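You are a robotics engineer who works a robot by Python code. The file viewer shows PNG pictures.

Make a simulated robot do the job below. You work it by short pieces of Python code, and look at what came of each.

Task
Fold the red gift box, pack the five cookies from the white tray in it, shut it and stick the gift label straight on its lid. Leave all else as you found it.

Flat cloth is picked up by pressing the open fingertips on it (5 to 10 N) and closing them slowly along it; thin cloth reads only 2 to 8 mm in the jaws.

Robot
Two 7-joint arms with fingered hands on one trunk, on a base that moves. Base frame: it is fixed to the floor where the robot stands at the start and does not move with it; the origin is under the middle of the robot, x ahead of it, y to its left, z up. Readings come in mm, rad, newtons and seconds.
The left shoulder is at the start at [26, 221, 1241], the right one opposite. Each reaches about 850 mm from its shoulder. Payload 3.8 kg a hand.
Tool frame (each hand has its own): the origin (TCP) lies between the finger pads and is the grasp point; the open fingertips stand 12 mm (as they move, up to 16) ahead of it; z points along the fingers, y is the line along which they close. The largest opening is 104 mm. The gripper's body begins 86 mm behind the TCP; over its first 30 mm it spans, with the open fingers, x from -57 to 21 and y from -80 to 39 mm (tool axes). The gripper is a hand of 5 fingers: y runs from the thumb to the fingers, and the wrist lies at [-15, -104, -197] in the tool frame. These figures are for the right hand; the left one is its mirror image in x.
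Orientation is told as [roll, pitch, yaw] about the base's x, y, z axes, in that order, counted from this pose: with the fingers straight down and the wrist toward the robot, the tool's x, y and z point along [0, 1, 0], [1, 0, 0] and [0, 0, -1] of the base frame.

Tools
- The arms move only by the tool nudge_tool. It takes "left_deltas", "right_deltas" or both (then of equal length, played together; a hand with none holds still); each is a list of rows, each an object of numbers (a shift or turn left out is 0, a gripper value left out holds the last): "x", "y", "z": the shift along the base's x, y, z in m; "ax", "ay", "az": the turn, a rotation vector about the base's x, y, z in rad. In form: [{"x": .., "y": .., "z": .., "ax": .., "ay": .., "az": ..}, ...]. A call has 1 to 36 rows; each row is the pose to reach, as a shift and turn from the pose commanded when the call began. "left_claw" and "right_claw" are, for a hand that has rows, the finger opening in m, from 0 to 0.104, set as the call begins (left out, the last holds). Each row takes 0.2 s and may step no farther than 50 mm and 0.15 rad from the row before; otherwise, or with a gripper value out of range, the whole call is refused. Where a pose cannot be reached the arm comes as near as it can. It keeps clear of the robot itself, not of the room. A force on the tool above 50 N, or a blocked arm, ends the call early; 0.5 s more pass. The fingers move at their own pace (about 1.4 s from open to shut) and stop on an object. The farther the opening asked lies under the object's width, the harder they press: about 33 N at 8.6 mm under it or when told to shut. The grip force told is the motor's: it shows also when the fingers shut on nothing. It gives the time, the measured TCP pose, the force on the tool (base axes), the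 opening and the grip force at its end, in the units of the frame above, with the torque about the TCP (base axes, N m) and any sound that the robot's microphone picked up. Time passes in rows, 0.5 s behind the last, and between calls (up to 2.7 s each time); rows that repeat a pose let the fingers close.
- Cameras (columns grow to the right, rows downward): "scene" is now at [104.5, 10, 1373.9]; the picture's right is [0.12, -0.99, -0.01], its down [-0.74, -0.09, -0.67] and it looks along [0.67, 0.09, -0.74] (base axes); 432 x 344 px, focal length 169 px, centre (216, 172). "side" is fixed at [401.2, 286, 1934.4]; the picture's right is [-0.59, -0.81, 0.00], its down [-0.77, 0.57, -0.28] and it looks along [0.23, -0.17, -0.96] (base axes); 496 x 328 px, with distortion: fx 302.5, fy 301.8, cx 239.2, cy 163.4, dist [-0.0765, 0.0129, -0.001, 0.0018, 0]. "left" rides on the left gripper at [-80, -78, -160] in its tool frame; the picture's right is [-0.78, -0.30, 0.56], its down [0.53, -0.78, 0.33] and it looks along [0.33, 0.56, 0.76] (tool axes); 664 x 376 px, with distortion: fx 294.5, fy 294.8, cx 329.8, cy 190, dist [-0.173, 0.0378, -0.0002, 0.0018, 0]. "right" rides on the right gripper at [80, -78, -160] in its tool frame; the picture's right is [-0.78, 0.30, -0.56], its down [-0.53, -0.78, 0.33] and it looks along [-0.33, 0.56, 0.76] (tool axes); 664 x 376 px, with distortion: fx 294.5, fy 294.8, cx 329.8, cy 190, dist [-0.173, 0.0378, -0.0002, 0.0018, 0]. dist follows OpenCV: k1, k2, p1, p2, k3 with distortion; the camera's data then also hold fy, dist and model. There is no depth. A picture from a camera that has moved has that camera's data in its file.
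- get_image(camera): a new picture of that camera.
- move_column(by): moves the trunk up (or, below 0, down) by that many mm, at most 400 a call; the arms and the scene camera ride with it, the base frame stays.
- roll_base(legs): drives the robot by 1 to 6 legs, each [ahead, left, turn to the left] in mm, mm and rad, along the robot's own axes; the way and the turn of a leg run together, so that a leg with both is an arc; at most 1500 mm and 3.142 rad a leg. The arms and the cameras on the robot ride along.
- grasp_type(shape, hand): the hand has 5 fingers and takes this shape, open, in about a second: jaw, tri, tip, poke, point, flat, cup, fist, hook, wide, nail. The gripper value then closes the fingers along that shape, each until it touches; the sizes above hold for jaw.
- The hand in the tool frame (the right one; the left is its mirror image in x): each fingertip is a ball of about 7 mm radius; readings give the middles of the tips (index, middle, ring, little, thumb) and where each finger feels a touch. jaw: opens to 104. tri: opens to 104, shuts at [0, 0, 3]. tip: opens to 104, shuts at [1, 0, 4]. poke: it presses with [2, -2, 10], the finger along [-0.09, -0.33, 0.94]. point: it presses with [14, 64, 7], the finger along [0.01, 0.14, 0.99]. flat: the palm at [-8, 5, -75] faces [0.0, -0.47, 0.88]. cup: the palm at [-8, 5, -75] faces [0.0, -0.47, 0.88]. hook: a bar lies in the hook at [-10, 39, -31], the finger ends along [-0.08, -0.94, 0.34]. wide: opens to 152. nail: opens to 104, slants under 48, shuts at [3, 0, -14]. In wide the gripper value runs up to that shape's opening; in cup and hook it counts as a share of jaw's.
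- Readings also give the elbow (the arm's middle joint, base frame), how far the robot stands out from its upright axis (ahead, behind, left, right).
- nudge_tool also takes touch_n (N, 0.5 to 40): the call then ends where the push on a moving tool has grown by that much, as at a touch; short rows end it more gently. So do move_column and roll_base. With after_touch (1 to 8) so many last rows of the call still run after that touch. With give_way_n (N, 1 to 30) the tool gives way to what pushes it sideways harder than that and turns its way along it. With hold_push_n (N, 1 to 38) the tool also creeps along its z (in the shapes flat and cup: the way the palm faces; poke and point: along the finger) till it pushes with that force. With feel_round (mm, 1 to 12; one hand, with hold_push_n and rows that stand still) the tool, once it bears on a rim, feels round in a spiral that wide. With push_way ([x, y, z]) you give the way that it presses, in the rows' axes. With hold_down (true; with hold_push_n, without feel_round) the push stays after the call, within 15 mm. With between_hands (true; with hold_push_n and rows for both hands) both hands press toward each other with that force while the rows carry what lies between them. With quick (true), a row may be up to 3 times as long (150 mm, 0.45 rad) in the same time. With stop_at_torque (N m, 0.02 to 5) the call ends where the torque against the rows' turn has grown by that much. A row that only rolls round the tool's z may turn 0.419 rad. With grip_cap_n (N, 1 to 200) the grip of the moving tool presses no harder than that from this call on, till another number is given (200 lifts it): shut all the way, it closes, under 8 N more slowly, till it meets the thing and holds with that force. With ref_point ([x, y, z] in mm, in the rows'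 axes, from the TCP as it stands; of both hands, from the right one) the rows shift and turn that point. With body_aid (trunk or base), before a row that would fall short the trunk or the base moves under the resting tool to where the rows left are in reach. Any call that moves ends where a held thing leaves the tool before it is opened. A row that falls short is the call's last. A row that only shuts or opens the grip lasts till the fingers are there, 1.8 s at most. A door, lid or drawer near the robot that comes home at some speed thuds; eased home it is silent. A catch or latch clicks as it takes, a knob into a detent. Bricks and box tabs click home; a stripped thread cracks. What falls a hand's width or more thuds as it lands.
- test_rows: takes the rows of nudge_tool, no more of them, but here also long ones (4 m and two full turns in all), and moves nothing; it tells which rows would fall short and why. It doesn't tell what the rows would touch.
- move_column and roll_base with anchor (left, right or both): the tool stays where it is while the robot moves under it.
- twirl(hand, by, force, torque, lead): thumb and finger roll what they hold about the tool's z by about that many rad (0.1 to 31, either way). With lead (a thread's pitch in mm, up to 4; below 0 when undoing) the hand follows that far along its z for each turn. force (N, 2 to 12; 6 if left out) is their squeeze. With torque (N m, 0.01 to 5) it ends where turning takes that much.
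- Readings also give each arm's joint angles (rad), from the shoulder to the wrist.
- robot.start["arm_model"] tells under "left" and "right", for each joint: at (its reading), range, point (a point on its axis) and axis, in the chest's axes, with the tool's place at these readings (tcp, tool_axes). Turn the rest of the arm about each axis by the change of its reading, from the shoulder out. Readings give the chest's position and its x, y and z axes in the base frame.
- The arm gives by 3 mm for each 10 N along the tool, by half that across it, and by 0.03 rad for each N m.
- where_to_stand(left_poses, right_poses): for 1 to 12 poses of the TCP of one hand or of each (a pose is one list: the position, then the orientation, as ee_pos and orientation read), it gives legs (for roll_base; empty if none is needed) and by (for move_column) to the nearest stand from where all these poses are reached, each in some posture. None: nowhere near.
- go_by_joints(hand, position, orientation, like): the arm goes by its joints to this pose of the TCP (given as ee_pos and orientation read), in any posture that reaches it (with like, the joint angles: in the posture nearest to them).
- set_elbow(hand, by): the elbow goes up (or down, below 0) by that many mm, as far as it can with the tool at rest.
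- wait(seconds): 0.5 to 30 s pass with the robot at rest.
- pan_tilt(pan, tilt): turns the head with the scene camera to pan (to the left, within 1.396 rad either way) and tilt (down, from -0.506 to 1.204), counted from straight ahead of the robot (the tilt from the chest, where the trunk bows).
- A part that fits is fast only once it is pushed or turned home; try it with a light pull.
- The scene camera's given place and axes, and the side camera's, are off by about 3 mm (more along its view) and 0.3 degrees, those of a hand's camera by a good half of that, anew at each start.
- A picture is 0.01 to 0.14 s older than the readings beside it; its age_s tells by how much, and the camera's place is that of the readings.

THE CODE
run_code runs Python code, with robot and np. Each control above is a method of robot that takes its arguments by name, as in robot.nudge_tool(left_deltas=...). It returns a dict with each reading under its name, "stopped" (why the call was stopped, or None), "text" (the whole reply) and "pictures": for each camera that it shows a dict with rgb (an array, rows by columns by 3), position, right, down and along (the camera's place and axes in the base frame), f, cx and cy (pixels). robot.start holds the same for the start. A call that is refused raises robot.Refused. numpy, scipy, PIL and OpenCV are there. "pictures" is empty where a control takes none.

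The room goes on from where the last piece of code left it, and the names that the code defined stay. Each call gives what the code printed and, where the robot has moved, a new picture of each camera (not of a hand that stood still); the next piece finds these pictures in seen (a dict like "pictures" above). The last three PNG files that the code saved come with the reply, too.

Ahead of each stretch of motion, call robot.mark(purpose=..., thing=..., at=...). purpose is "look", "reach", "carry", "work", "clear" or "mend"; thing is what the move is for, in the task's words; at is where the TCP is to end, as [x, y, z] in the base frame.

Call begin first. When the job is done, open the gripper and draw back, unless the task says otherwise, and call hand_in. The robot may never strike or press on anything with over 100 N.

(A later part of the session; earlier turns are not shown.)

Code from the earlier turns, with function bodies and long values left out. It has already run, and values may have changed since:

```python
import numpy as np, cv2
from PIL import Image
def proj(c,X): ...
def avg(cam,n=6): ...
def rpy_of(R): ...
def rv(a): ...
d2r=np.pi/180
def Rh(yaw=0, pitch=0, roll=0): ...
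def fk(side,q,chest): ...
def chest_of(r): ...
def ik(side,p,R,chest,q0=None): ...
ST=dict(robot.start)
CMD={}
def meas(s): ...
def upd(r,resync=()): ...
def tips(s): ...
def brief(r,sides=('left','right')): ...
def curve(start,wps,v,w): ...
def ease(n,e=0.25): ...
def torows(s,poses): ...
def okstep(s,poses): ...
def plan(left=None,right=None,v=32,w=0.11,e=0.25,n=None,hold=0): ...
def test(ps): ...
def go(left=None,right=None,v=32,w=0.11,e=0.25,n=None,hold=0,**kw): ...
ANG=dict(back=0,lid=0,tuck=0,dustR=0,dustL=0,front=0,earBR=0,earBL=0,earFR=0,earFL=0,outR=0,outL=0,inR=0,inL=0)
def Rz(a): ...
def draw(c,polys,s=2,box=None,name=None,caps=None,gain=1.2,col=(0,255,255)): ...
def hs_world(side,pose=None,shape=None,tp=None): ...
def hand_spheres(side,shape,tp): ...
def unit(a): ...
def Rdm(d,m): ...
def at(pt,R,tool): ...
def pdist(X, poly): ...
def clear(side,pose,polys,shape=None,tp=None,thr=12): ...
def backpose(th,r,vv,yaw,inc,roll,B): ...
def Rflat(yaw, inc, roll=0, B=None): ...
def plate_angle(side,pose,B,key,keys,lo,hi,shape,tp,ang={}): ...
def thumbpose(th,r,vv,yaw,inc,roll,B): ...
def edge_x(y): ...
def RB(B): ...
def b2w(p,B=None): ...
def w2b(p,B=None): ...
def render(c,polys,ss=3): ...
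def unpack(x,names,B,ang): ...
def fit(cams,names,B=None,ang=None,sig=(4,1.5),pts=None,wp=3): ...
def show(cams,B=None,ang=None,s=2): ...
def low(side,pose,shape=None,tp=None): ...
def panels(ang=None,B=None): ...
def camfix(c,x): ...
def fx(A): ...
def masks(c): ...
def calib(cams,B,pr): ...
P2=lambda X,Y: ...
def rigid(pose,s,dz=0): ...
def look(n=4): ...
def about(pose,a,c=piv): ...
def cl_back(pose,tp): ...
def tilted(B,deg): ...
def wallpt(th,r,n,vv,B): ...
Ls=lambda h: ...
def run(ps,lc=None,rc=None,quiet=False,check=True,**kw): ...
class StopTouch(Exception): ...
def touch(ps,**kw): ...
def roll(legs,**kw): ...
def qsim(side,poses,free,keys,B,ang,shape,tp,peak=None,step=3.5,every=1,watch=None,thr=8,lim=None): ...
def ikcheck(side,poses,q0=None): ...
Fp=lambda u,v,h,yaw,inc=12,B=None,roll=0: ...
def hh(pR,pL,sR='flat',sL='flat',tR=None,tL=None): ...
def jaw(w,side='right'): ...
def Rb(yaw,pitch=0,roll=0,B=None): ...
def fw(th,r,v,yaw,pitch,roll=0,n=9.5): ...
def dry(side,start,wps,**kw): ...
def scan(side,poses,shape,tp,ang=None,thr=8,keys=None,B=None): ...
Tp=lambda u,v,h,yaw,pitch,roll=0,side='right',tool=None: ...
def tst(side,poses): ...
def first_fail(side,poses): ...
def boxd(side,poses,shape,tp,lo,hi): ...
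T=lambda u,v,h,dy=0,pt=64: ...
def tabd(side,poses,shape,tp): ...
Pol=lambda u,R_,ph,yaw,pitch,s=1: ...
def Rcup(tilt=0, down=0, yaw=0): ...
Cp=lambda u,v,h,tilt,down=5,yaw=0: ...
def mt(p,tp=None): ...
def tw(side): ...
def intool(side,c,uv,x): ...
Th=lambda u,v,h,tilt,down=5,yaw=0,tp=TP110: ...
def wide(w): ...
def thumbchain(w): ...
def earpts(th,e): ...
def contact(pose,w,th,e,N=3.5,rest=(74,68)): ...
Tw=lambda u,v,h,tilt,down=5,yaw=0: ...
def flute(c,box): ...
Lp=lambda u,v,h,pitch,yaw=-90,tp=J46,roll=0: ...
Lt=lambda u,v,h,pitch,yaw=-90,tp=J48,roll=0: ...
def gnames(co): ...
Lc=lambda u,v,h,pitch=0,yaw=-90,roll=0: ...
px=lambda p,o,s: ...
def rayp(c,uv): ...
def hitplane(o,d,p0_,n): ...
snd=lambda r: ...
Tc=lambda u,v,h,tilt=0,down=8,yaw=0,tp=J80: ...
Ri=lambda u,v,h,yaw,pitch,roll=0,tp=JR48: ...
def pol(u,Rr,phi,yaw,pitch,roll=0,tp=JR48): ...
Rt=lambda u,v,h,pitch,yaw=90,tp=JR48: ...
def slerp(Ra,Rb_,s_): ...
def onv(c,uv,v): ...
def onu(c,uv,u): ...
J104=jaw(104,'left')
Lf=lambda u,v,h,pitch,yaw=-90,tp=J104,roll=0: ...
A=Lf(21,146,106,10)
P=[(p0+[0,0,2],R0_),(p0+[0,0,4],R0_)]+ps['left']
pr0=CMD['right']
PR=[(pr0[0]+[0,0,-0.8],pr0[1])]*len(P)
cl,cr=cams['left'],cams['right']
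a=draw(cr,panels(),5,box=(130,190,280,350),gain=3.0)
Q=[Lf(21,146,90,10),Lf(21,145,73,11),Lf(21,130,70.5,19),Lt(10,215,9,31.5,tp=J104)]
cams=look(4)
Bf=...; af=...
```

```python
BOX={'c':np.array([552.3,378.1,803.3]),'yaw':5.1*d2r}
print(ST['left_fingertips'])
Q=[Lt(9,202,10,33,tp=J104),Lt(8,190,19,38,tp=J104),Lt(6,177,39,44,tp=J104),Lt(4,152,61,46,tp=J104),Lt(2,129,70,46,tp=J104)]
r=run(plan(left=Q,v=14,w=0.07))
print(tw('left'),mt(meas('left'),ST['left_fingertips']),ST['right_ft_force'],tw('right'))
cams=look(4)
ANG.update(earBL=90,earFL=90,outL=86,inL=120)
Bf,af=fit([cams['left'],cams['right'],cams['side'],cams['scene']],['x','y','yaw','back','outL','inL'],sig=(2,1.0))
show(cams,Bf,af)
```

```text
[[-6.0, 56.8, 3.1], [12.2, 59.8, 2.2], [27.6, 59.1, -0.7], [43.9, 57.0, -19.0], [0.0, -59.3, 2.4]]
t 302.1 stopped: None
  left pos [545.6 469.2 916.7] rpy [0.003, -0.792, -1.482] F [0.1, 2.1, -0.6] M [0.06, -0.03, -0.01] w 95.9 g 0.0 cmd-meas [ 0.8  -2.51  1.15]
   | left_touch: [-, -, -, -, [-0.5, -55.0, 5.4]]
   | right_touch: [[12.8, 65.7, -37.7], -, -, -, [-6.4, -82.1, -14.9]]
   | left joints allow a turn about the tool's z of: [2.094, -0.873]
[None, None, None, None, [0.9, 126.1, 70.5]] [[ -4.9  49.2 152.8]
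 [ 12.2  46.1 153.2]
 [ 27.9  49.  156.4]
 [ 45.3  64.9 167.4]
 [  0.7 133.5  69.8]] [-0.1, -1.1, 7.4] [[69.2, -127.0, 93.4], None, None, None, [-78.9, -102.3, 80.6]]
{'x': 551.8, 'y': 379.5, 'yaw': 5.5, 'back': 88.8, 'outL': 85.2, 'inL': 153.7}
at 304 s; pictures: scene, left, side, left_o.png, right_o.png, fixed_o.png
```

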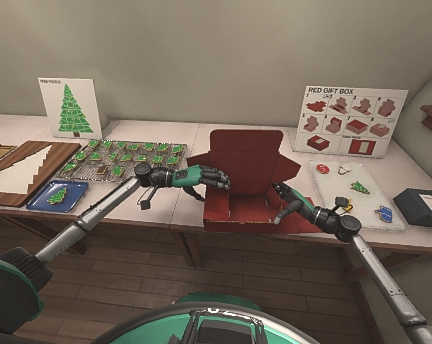

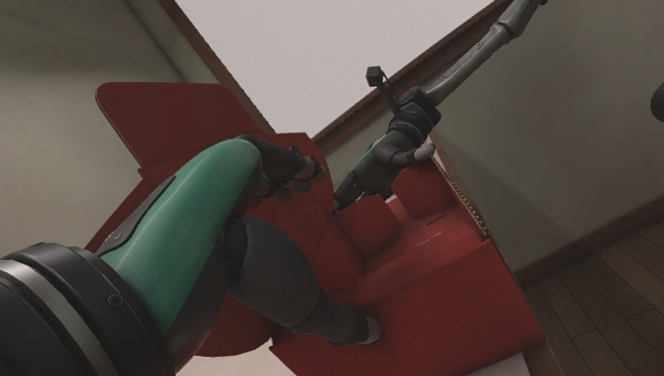

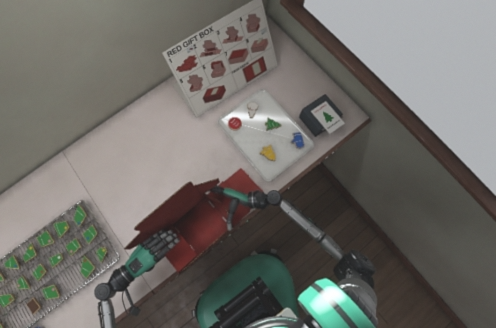

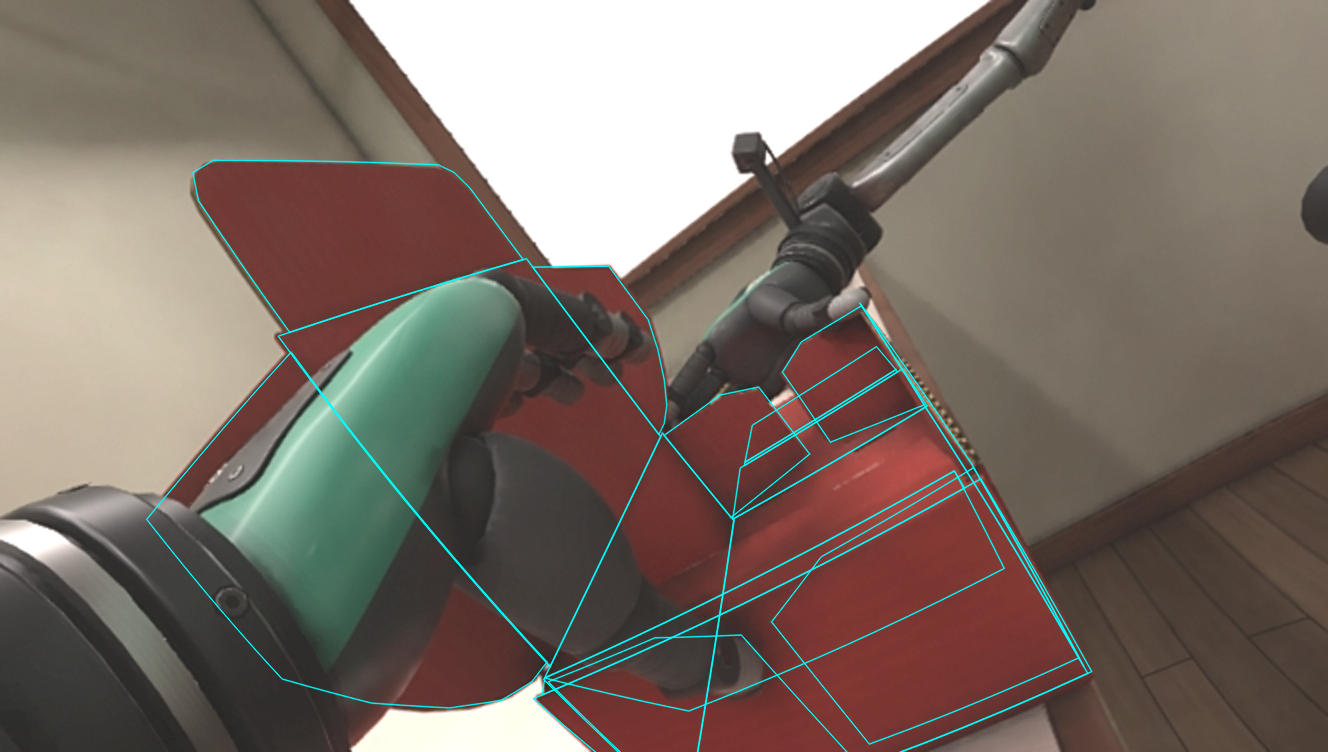

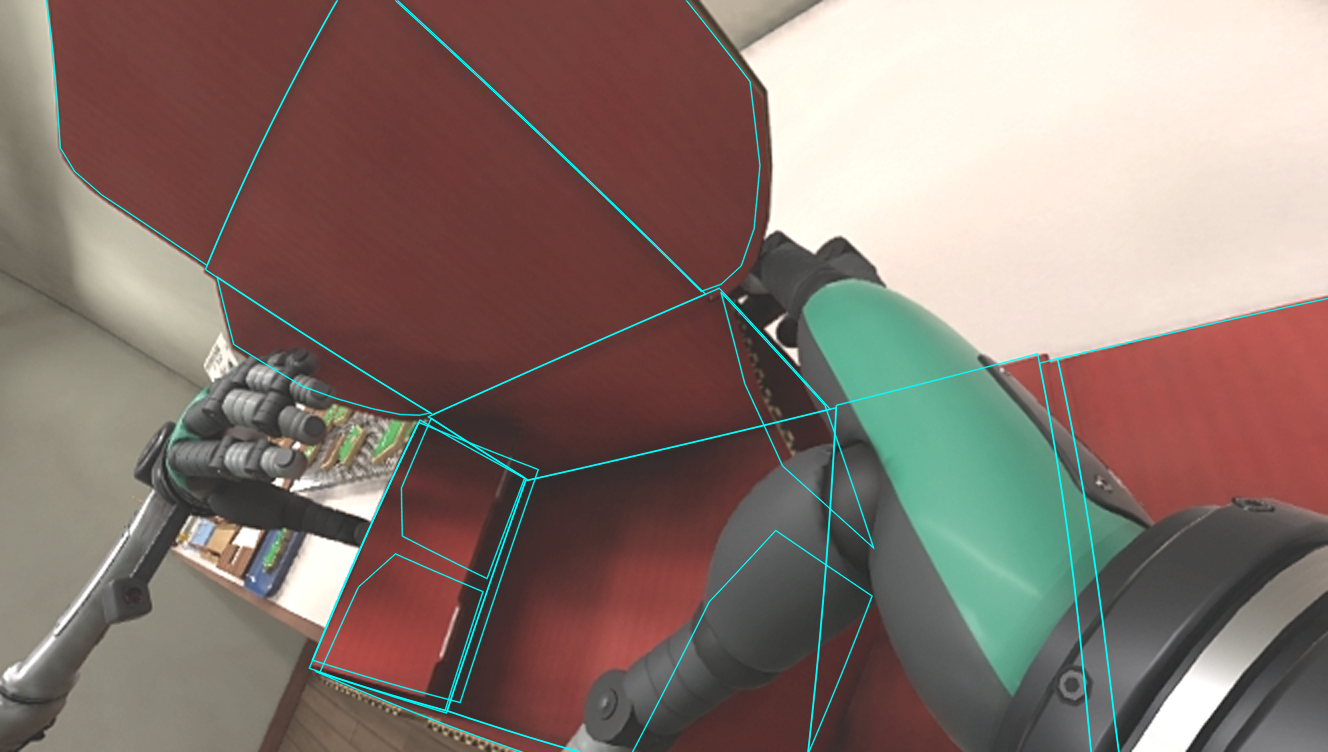

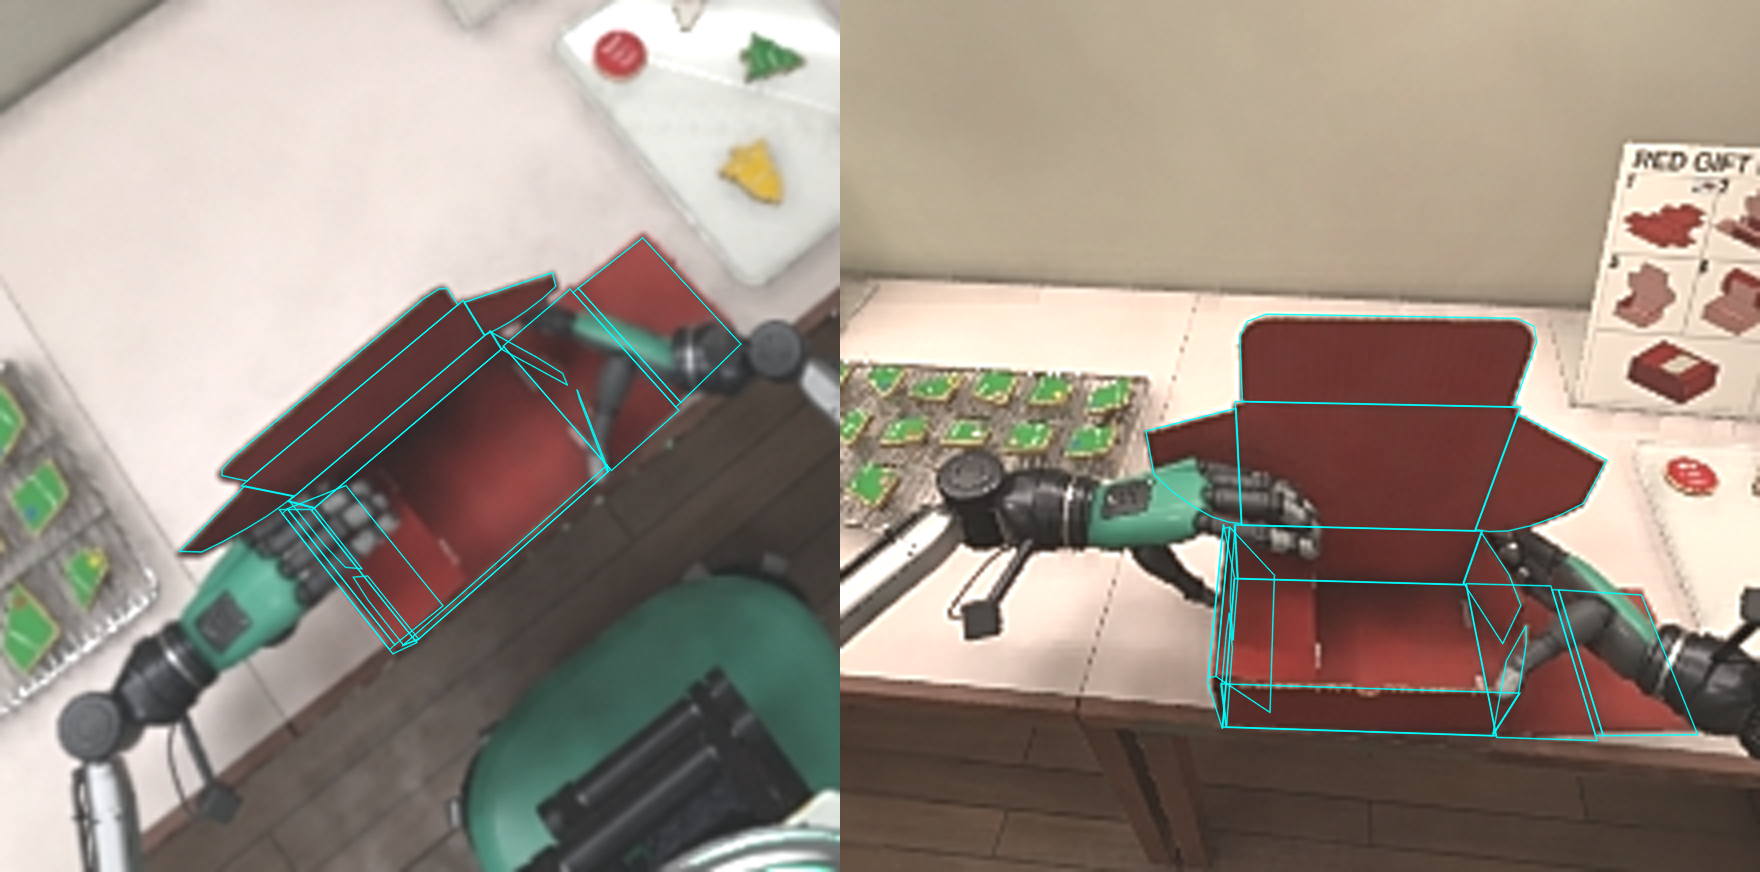

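```python
ANG.update(outL=84,inL=121)
cr=avg('right',10);cr=fx({'right':cr})['right']
a=draw(cr,panels(),5,box=(145,195,295,370),gain=4.5);b=draw(cr,{},5,box=(145,195,295,370),gain=4.5)
Image.fromarray(np.concatenate([a,b],1)).save('b.png')
print(w2b(panels()['inL']))
```

```text
[[ 74.5  121.09  88.31]
 [ 71.    47.68  54.08]
 [-71.    47.68  54.08]
 [-74.5  121.09  88.31]]
at 307 s; pictures: b.png
```

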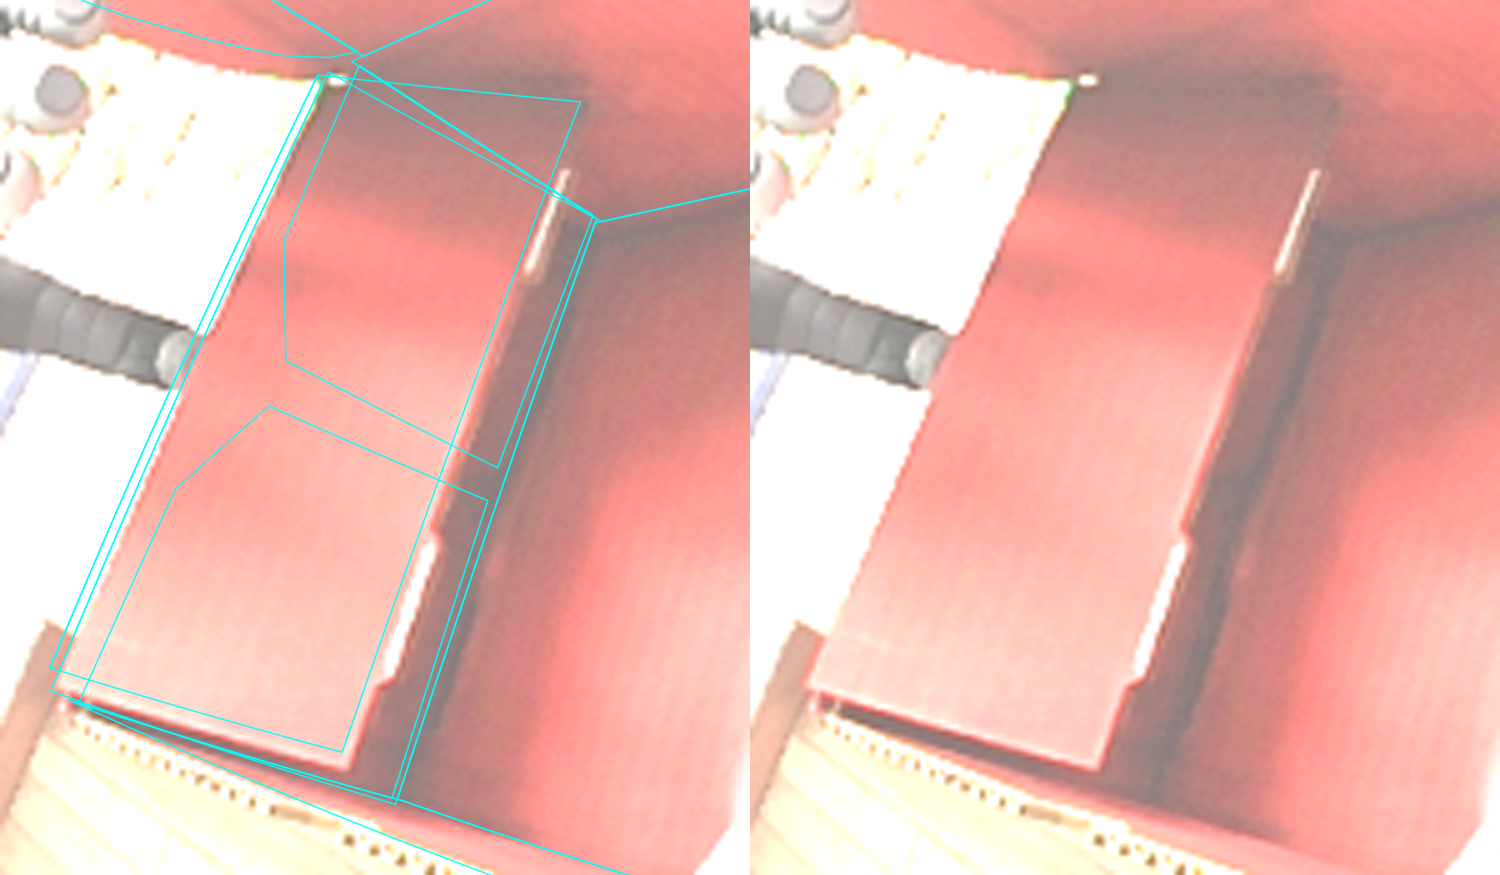

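```python
BOX={'c':np.array([552.1,378.6,803.3]),'yaw':5.3*d2r}
J34=jaw(34,'left')
rows=[]
for w_,pt in[(84,43),(64,39),(46,35),(34,31),(34,27),(34,24),(34,22)]:
    rows.append(Lt(2,129,70,pt,tp=jaw(w_,'left')))
print(okstep('left',rows),[clear('left',p,{k:v for k,v in panels().items() if k in('lid','dustL','back')},'jaw',J34,20) for p in rows[-2:]])
r=run({'left':rows},lc=34)
print(tw('left'),mt(meas('left'),ST['left_fingertips']),ST['right_ft_force'],tw('right'))
```

```text
True [{'lid': (19.2, 46), 'dustL': (12.8, 55)}, {'lid': (17.9, 55), 'dustL': (12.8, 55)}]
t 311.5 stopped: None
  left pos [544.4 486.9 885.3] rpy [-0.002, -0.38, -1.476] F [-0.2, 1.8, -0.2] M [0.02, -0.01, 0.01] w 37.2 g 0.0 cmd-meas [-0.18 -1.75 -0.16]
   | left_touch: [-, -, -, -, [-0.4, -21.6, 5.0]]
   | right_touch: [[11.8, 64.8, -40.5], -, -, -, [-5.5, -82.7, -14.4]]
   | left joints allow a turn about the tool's z of: [2.443, -2.618]
[None, None, None, None, [1.9, 126.8, 69.3]] [[ -2.9  84.6  86.5]
 [ 13.3  84.8  86.9]
 [ 29.2  86.9  90.7]
 [ 45.4  88.7 103.1]
 [  2.6 133.3  68.8]] [0.3, -1.0, 7.0] [[67.9, -130.9, 92.6], None, None, None, [-79.6, -101.4, 81.5]]
at 312 s; pictures: scene, left, side
```

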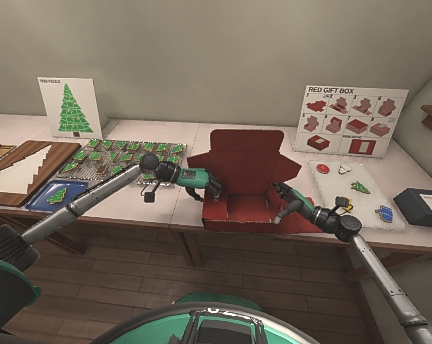

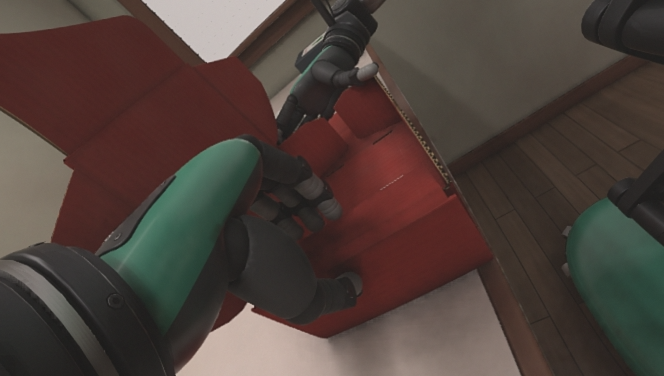

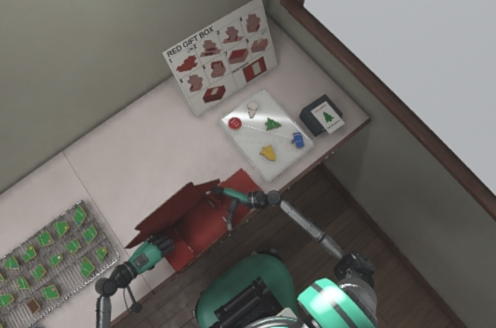

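```python
pl=panels({'outL':89,'inL':180});print({k:w2b(v).round(1).tolist() for k,v in pl.items() if k in('outL','inL') or 'ridge' in k or 'brL' in k})
for h in(30,25,20,16):
  for pt in(0,-6,6):
    for w_ in(34,7):
        tp=jaw(w_,'left');p=Lt(2,126,h-2,pt,tp=tp);X,rr=hs_world('left',p,'jaw',tp);Xb=w2b(X)
        m=Xb[:,2]>h+25
        top=np.array([[u,v,87] for u in np.arange(-74,75,4) for v in(110,114,118)])
        D=np.linalg.norm(Xb[:,None]-top[None],axis=2).min(1)-rr
        print(h,pt,w_,'top',round(D.min(),1),D.argmin(),end=' | ')
  print()
```

```text
{'outL': [[79.0, 117.5, 0.0], [79.0, 119.0, 85.0], [-79.0, 119.0, 85.0], [-79.0, 117.5, 0.0]], 'brL': [[74.5, 119.0, 85.0], [74.5, 112.5, 85.1], [-74.5, 112.5, 85.1], [-74.5, 119.0, 85.0]], 'inL': [[74.5, 112.5, 85.1], [71.0, 111.1, 4.1], [-71.0, 111.1, 4.1], [-74.5, 112.5, 85.1]]}
30 0 34 top -0.7 62 | 30 0 7 top 6.7 46 | 30 -6 34 top -7.0 62 | 30 -6 7 top 1.6 62 | 30 6 34 top 5.5 62 | 30 6 7 top 3.2 46 | 
25 0 34 top -0.2 62 | 25 0 7 top 2.1 55 | 25 -6 34 top -6.2 62 | 25 -6 7 top 1.6 62 | 25 6 34 top 6.1 62 | 25 6 7 top -0.5 46 | 
20 0 34 top -2.3 61 | 20 0 7 top -2.5 55 | 20 -6 34 top -7.9 61 | 20 -6 7 top 0.8 61 | 20 6 34 top 2.6 55 | 20 6 7 top -3.7 10 | 
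16 0 34 top -4.1 61 | 16 0 7 top -5.9 55 | 16 -6 34 top -11.1 61 | 16 -6 7 top -1.8 41 | 16 6 34 top -0.5 55 | 16 6 7 top -7.1 10 |
at 312 s; pictures: none, as the robot has not moved
```

```python
Q=[Lt(2,128,66,14,tp=J34),Lt(2,127.5,55,8,tp=J34),Lt(2,127,40,5.5,tp=J34),Lt(2,126.5,24,4.5,tp=J34)]
r=run(plan(left=Q,v=9,w=0.06));print(snd(r))
print(tw('left'),mt(meas('left'),ST['left_fingertips']),ST['right_ft_force'],tw('right'))
cams=look(4)
ANG.update(outL=88,inL=152)
show(cams)
```

```text
t 314.4 stopped: None
  left pos [544.4 480.7 831.3] rpy [0.003, -0.076, -1.478] F [-0.8, 1.4, -0.5] M [0.0, -0.02, -0.02] w 34.8 g 0.0 cmd-meas [ 0.29 -0.56  0.63]
   | left_touch: [[-6.3, 17.1, 6.0], -, -, -, [0.3, -20.0, 3.7]]
   | right_touch: [[15.2, 62.4, -48.6], -, -, -, [-5.1, -81.7, -13.8]]
   | left joints allow a turn about the tool's z of: [2.618, -2.793]
[]
[[-4.5, 84.9, 23.3], None, None, None, [2.1, 122.0, 22.8]] [[ -3.5  78.2  25.1]
 [ 12.7  78.2  25.7]
 [ 28.6  79.1  30. ]
 [ 44.7  77.   42.4]
 [  2.3 127.3  23. ]] [0.5, -1.4, 7.0] [[65.5, -137.9, 97.9], None, None, None, [-78.6, -101.1, 81.6]]
at 314 s; pictures: scene, left, side, left_o.png, right_o.png, fixed_o.png
```

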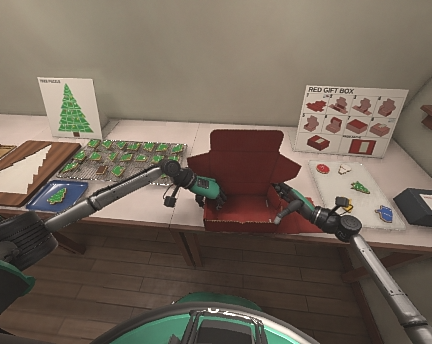

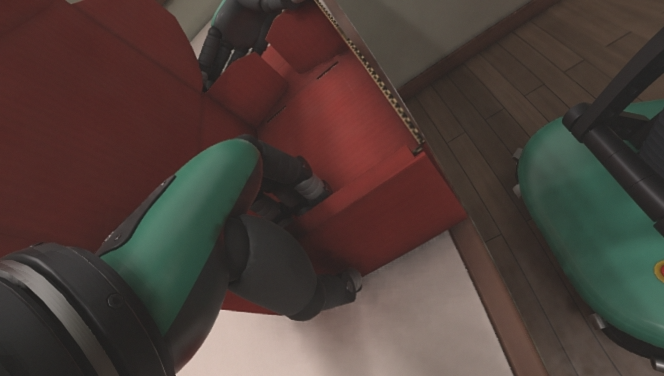

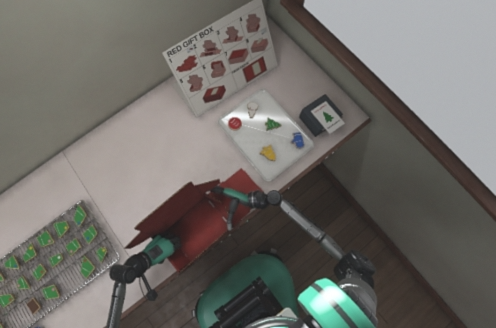

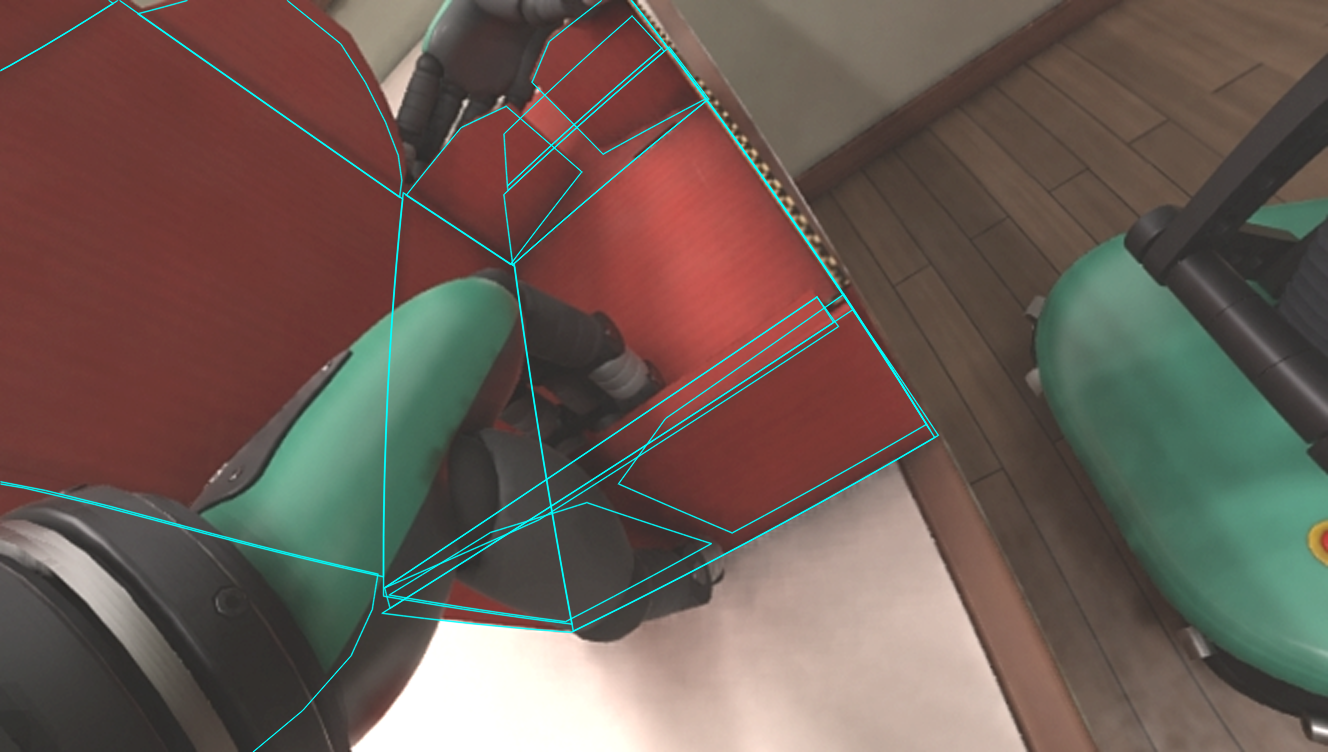

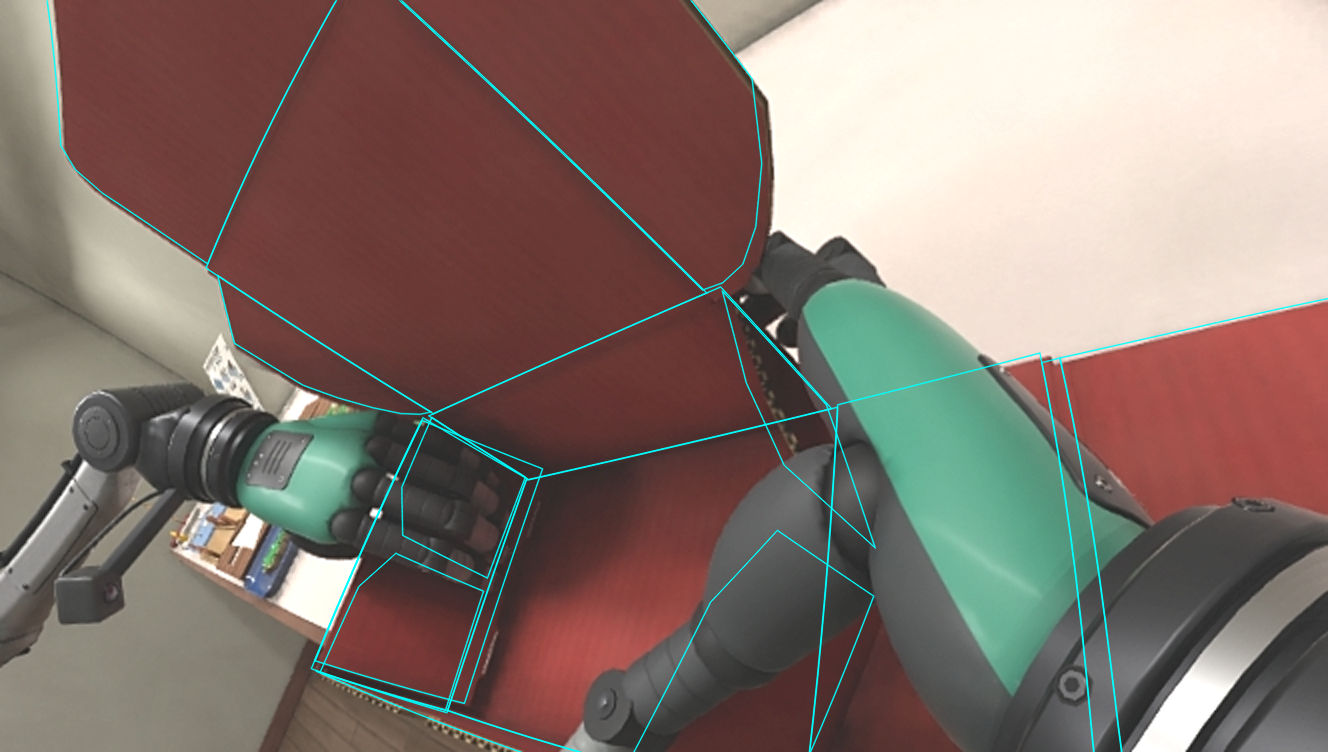

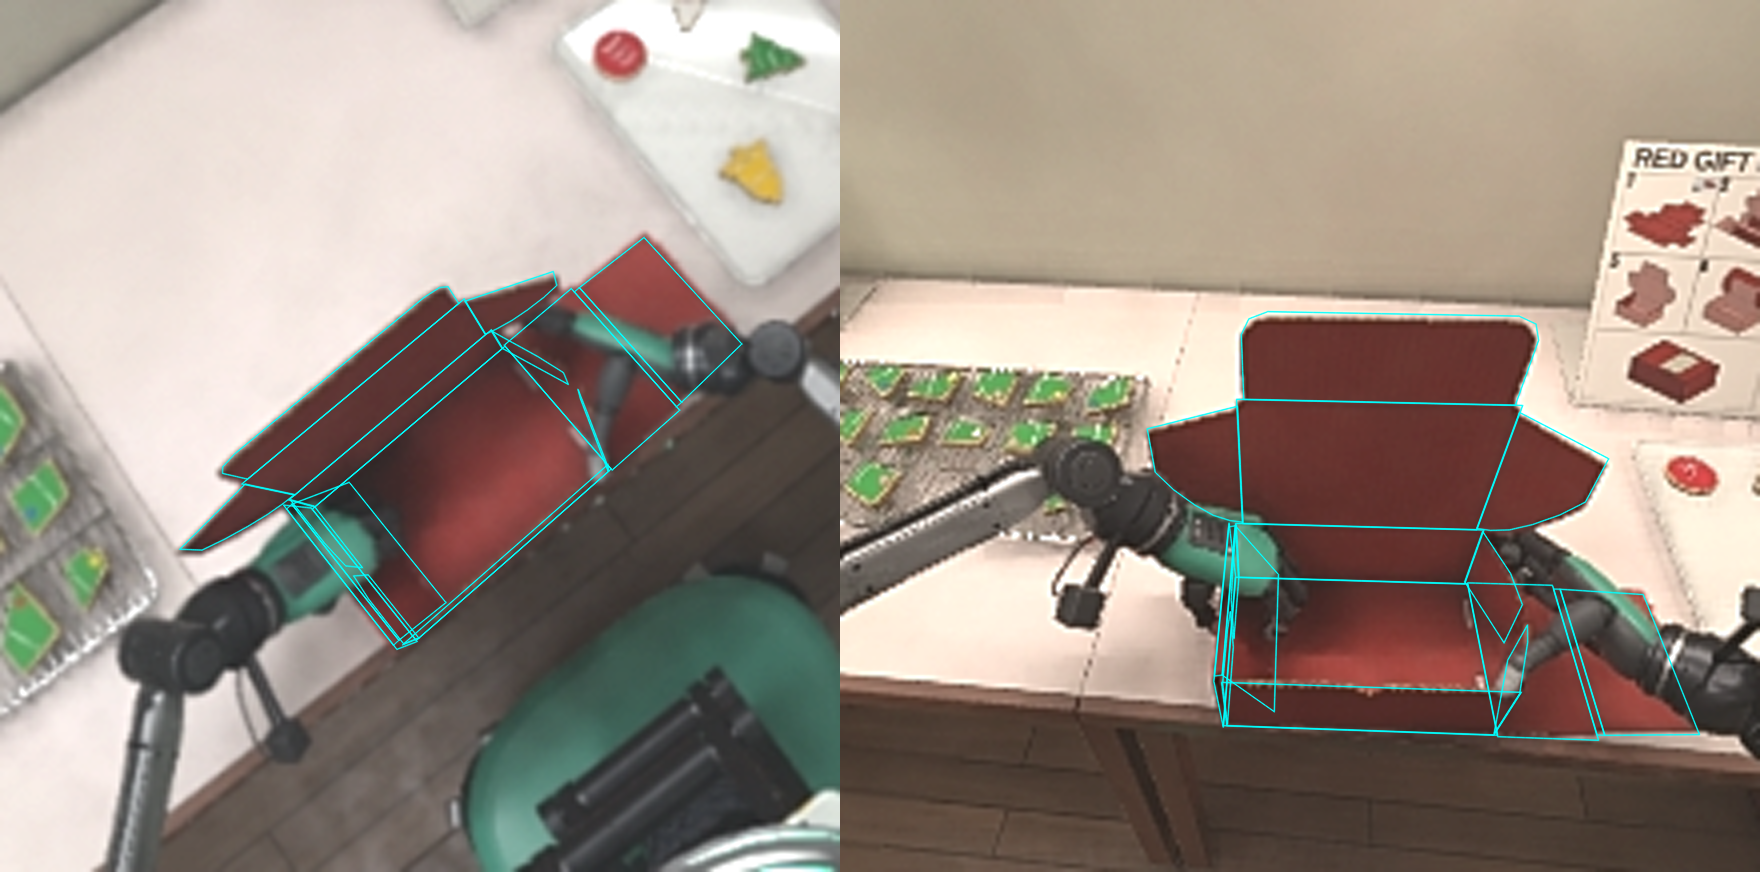

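```python
c0=w2b(CMD['left'][0]);print(c0)
rows=[Lc(2,c0[1]+(114.3-c0[1])*s,c0[2]+(27-c0[2])*s,4.5*(1-s)) for s in np.linspace(0,1,10)[1:]]
rows+= [rows[-1]]*8
r=run({'left':rows},lc=0,grip_cap_n=200);print(snd(r))
print(tw('left'),mt(meas('left'),ST['left_fingertips']),ST['right_ft_force'],tw('right'))
```

```text
[  2.   101.79  28.63]
t 318.3 stopped: None
  left pos [543.6 491.1 829.3] rpy [-0.005, -0.002, -1.485] F [-3.6, -5.5, 1.2] M [-0.01, 0.04, -0.2] w 11.1 g 33.5 cmd-meas [-0.07  1.5   1.  ]
   | left_mean force: [-2.3, -4.13, 1.1]
   | left_touch: [[-5.0, 6.9, 3.8], [11.2, 7.2, 2.0], [26.8, 6.7, -1.2], [42.9, 6.7, -12.1], [-1.0, -2.1, 0.2]]
   | right_mean force: [1.68, 1.82, 6.12]
   | right_touch: [[15.4, 60.4, -50.8], -, -, -, [-11.1, -51.4, -41.7]]
   | left joints allow a turn about the tool's z of: [2.618, -2.793]
[]
[[-3.1, 105.9, 22.2], [13.1, 105.5, 24.0], [28.7, 105.9, 27.1], [44.8, 105.8, 37.9], [0.9, 114.9, 25.8]] [[ -3.8 101.1  22.2]
 [ 13.9 100.2  23.4]
 [ 29.5 101.5  26.1]
 [ 44.6 100.6  38.2]
 [  0.9 119.8  26.4]] [1.8, 1.2, 6.8] [[63.5, -139.8, 99.0], None, None, None, [-49.8, -130.5, 79.6]]
at 318 s; pictures: scene, left, side
```

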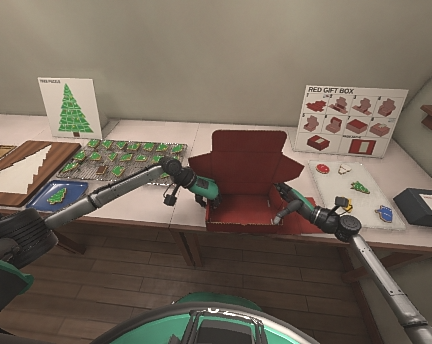

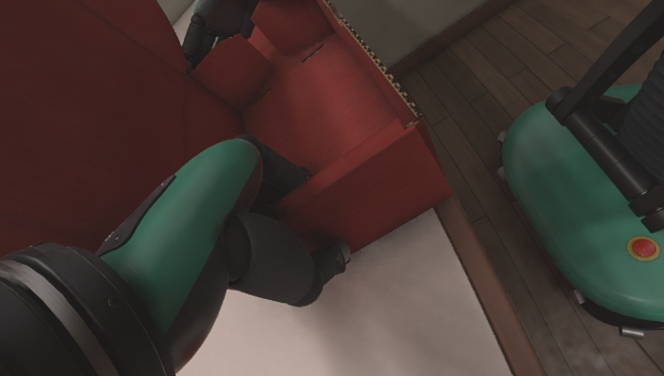

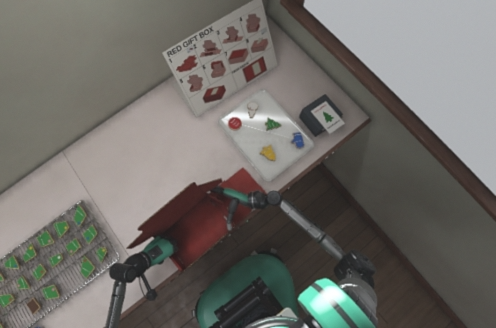

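```python
cams=look(6)
ANG.update(outL=88,inL=177)
Bf,af=fit([cams['left'],cams['right'],cams['side'],cams['scene']],['x','y','yaw','back','front','outL'],sig=(2,1.0))
show(cams,Bf,af)
cr=cams['right']
print(ST['left_fingertips'])
```

```text
{'x': 552.9, 'y': 373.6, 'yaw': 5.2, 'back': 90.8, 'front': 85.7, 'outL': 90.4}
[[-5.6, 11.7, 3.9], [12.1, 12.5, 2.6], [27.6, 11.1, -0.2], [42.7, 11.9, -12.4], [-1.1, -7.0, -0.4]]
at 318 s; pictures: left_o.png, right_o.png, fixed_o.png
```

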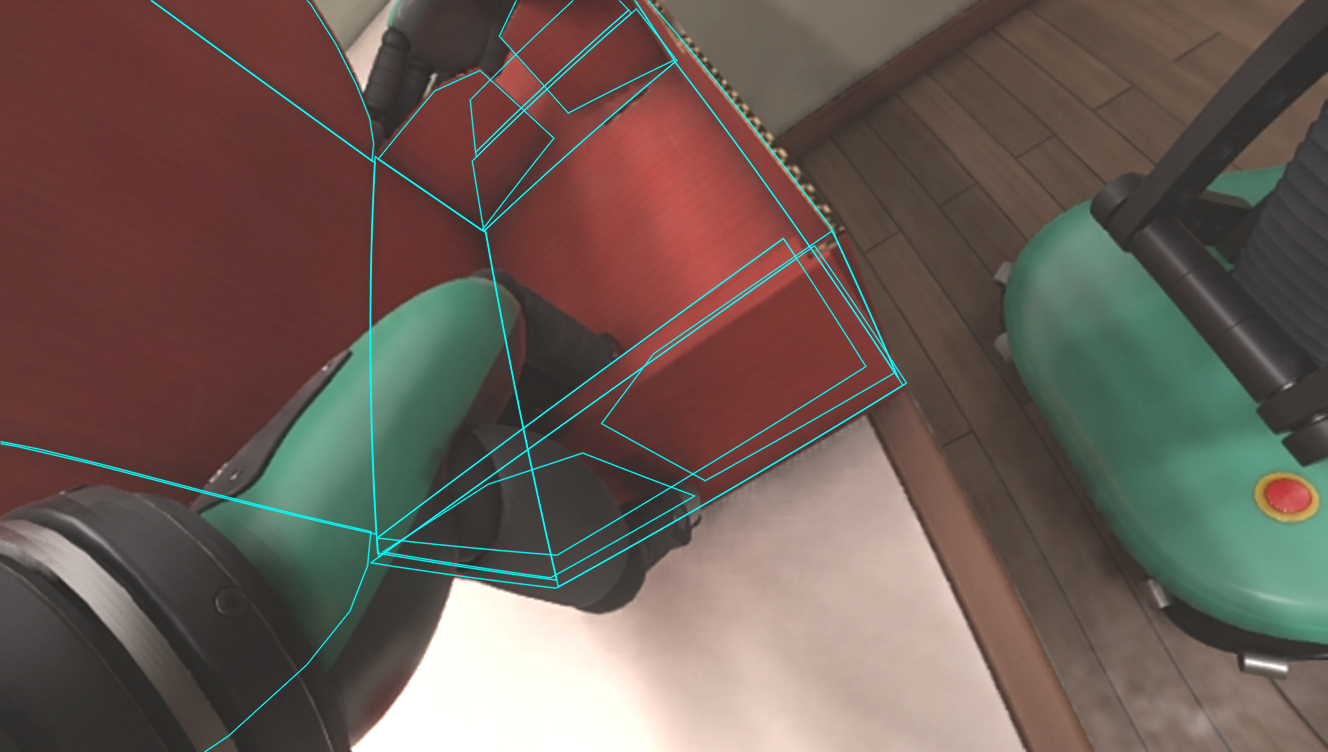

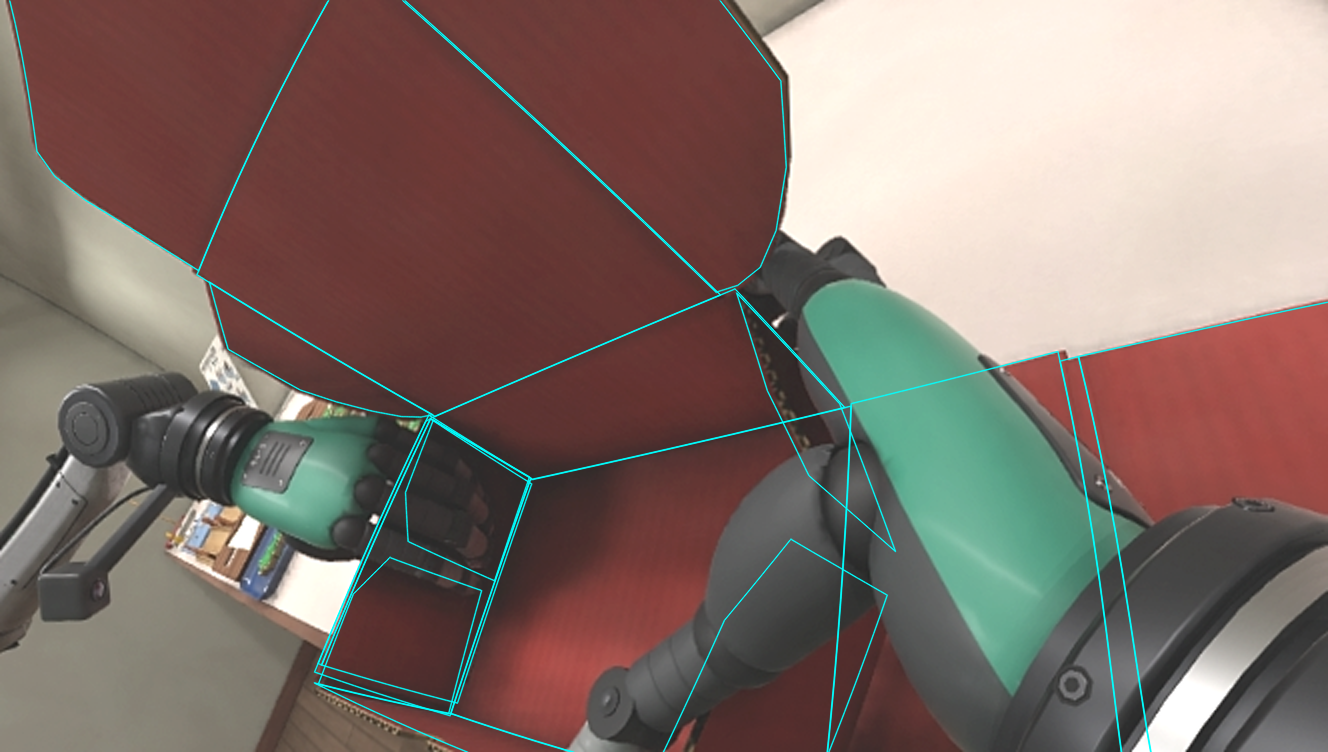

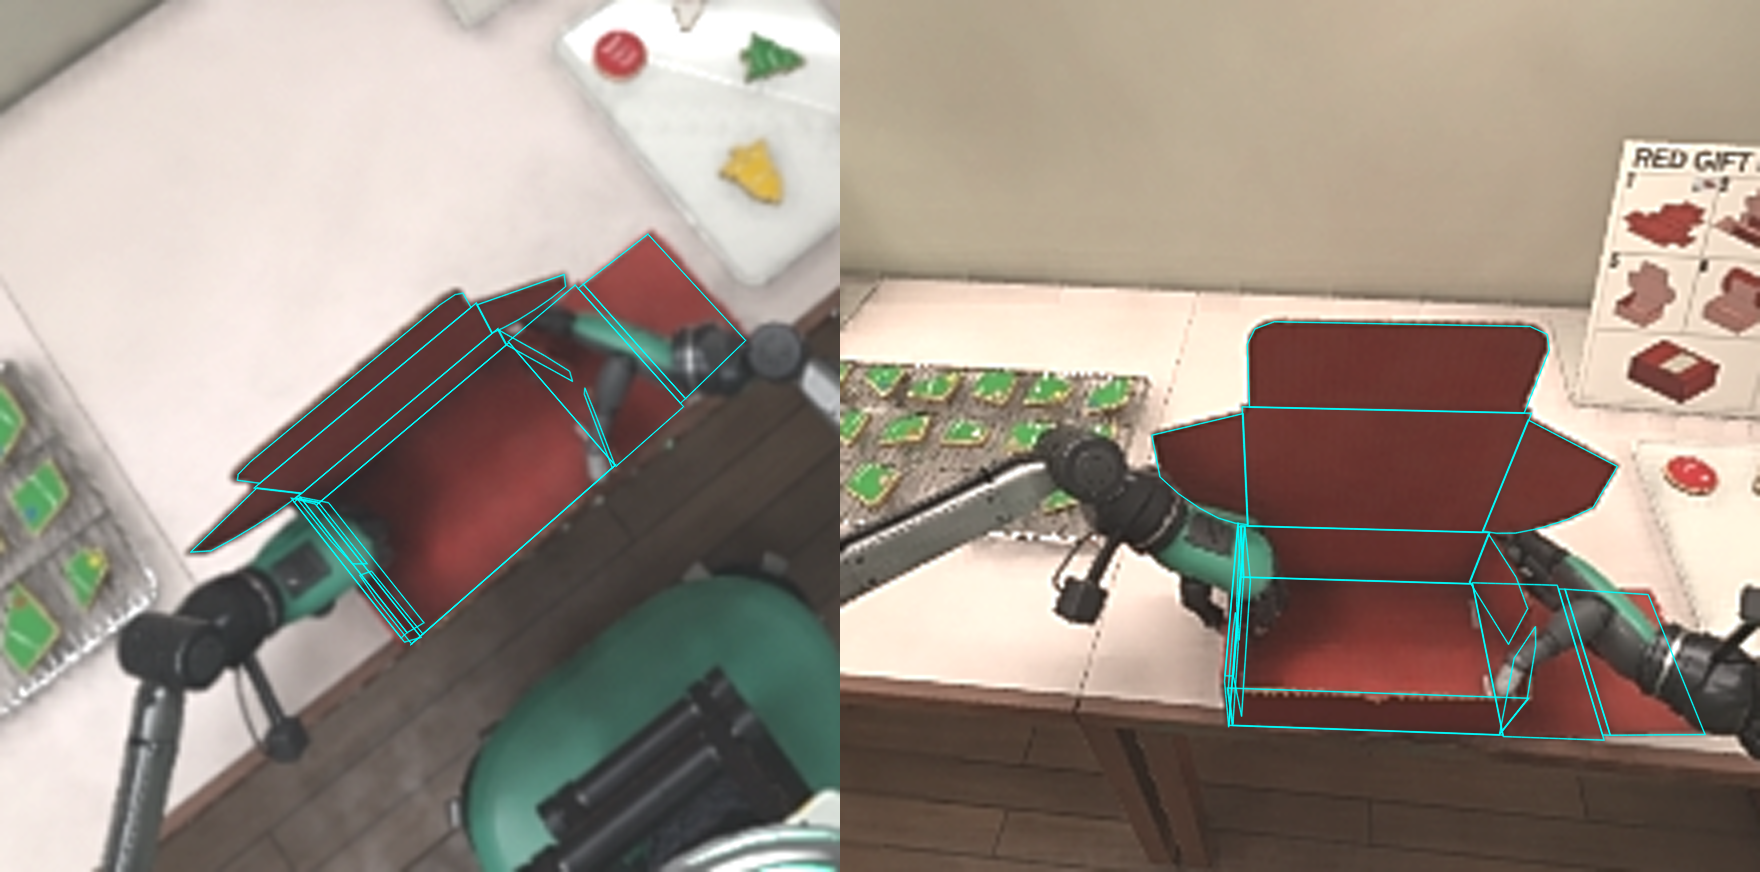

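```python
BOX=Bf;ANG.update(af)
def avgf(cam,n=16):
    ps=[robot.get_image(camera=cam)['pictures'][cam] for _ in range(n)]
    c=dict(ps[-1]);c['f32']=np.mean([p['rgb'].astype(np.float32) for p in ps],0);c['rgb']=c['f32'].round().astype(np.uint8);return fx({cam:c})[cam]
def zoom(c,box,s,lo=None,hi=None,gam=0.8):
    im=c.get('f32',c['rgb']).astype(np.float32)[box[1]:box[3],box[0]:box[2]]
    lo=np.percentile(im,1) if lo is None else lo;hi=np.percentile(im,97) if hi is None else hi
    im=cv2.resize(im,None,fx=s,fy=s,interpolation=cv2.INTER_CUBIC)
    return (np.clip((im-lo)/(hi-lo),0,1)**gam*255).astype(np.uint8)
def marks(im,c,box,s,pts,col=(0,255,255)):
    im=np.ascontiguousarray(im)
    for X in pts:
        uv=(proj(c,b2w(X))[0]-box[:2]+.5)*s-.5;cv2.drawMarker(im,tuple(int(round(t)) for t in uv),col,cv2.MARKER_CROSS,9,1)
    return im
cr=avgf('right',24);cl=avgf('left',12)
bx=(195,265,275,365)
a=zoom(cr,bx,9,10,85)
b=marks(a.copy(),cr,bx,9,[(u,v,1.1) for u in(-25,-55,-75) for v in(105,111,117.5)])
Image.fromarray(np.concatenate([a,b],1)).save('a.png')
bx2=(340,90,470,215);Image.fromarray(zoom(cl,bx2,8,10,140)).save('b.png')
print(w2b(cr['position']),w2b(cl['position']))
```

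```text
[ -70.58 -218.37  196.18] [-78.55 196.24 185.1 ]
at 318 s; pictures: a.png, b.png
```

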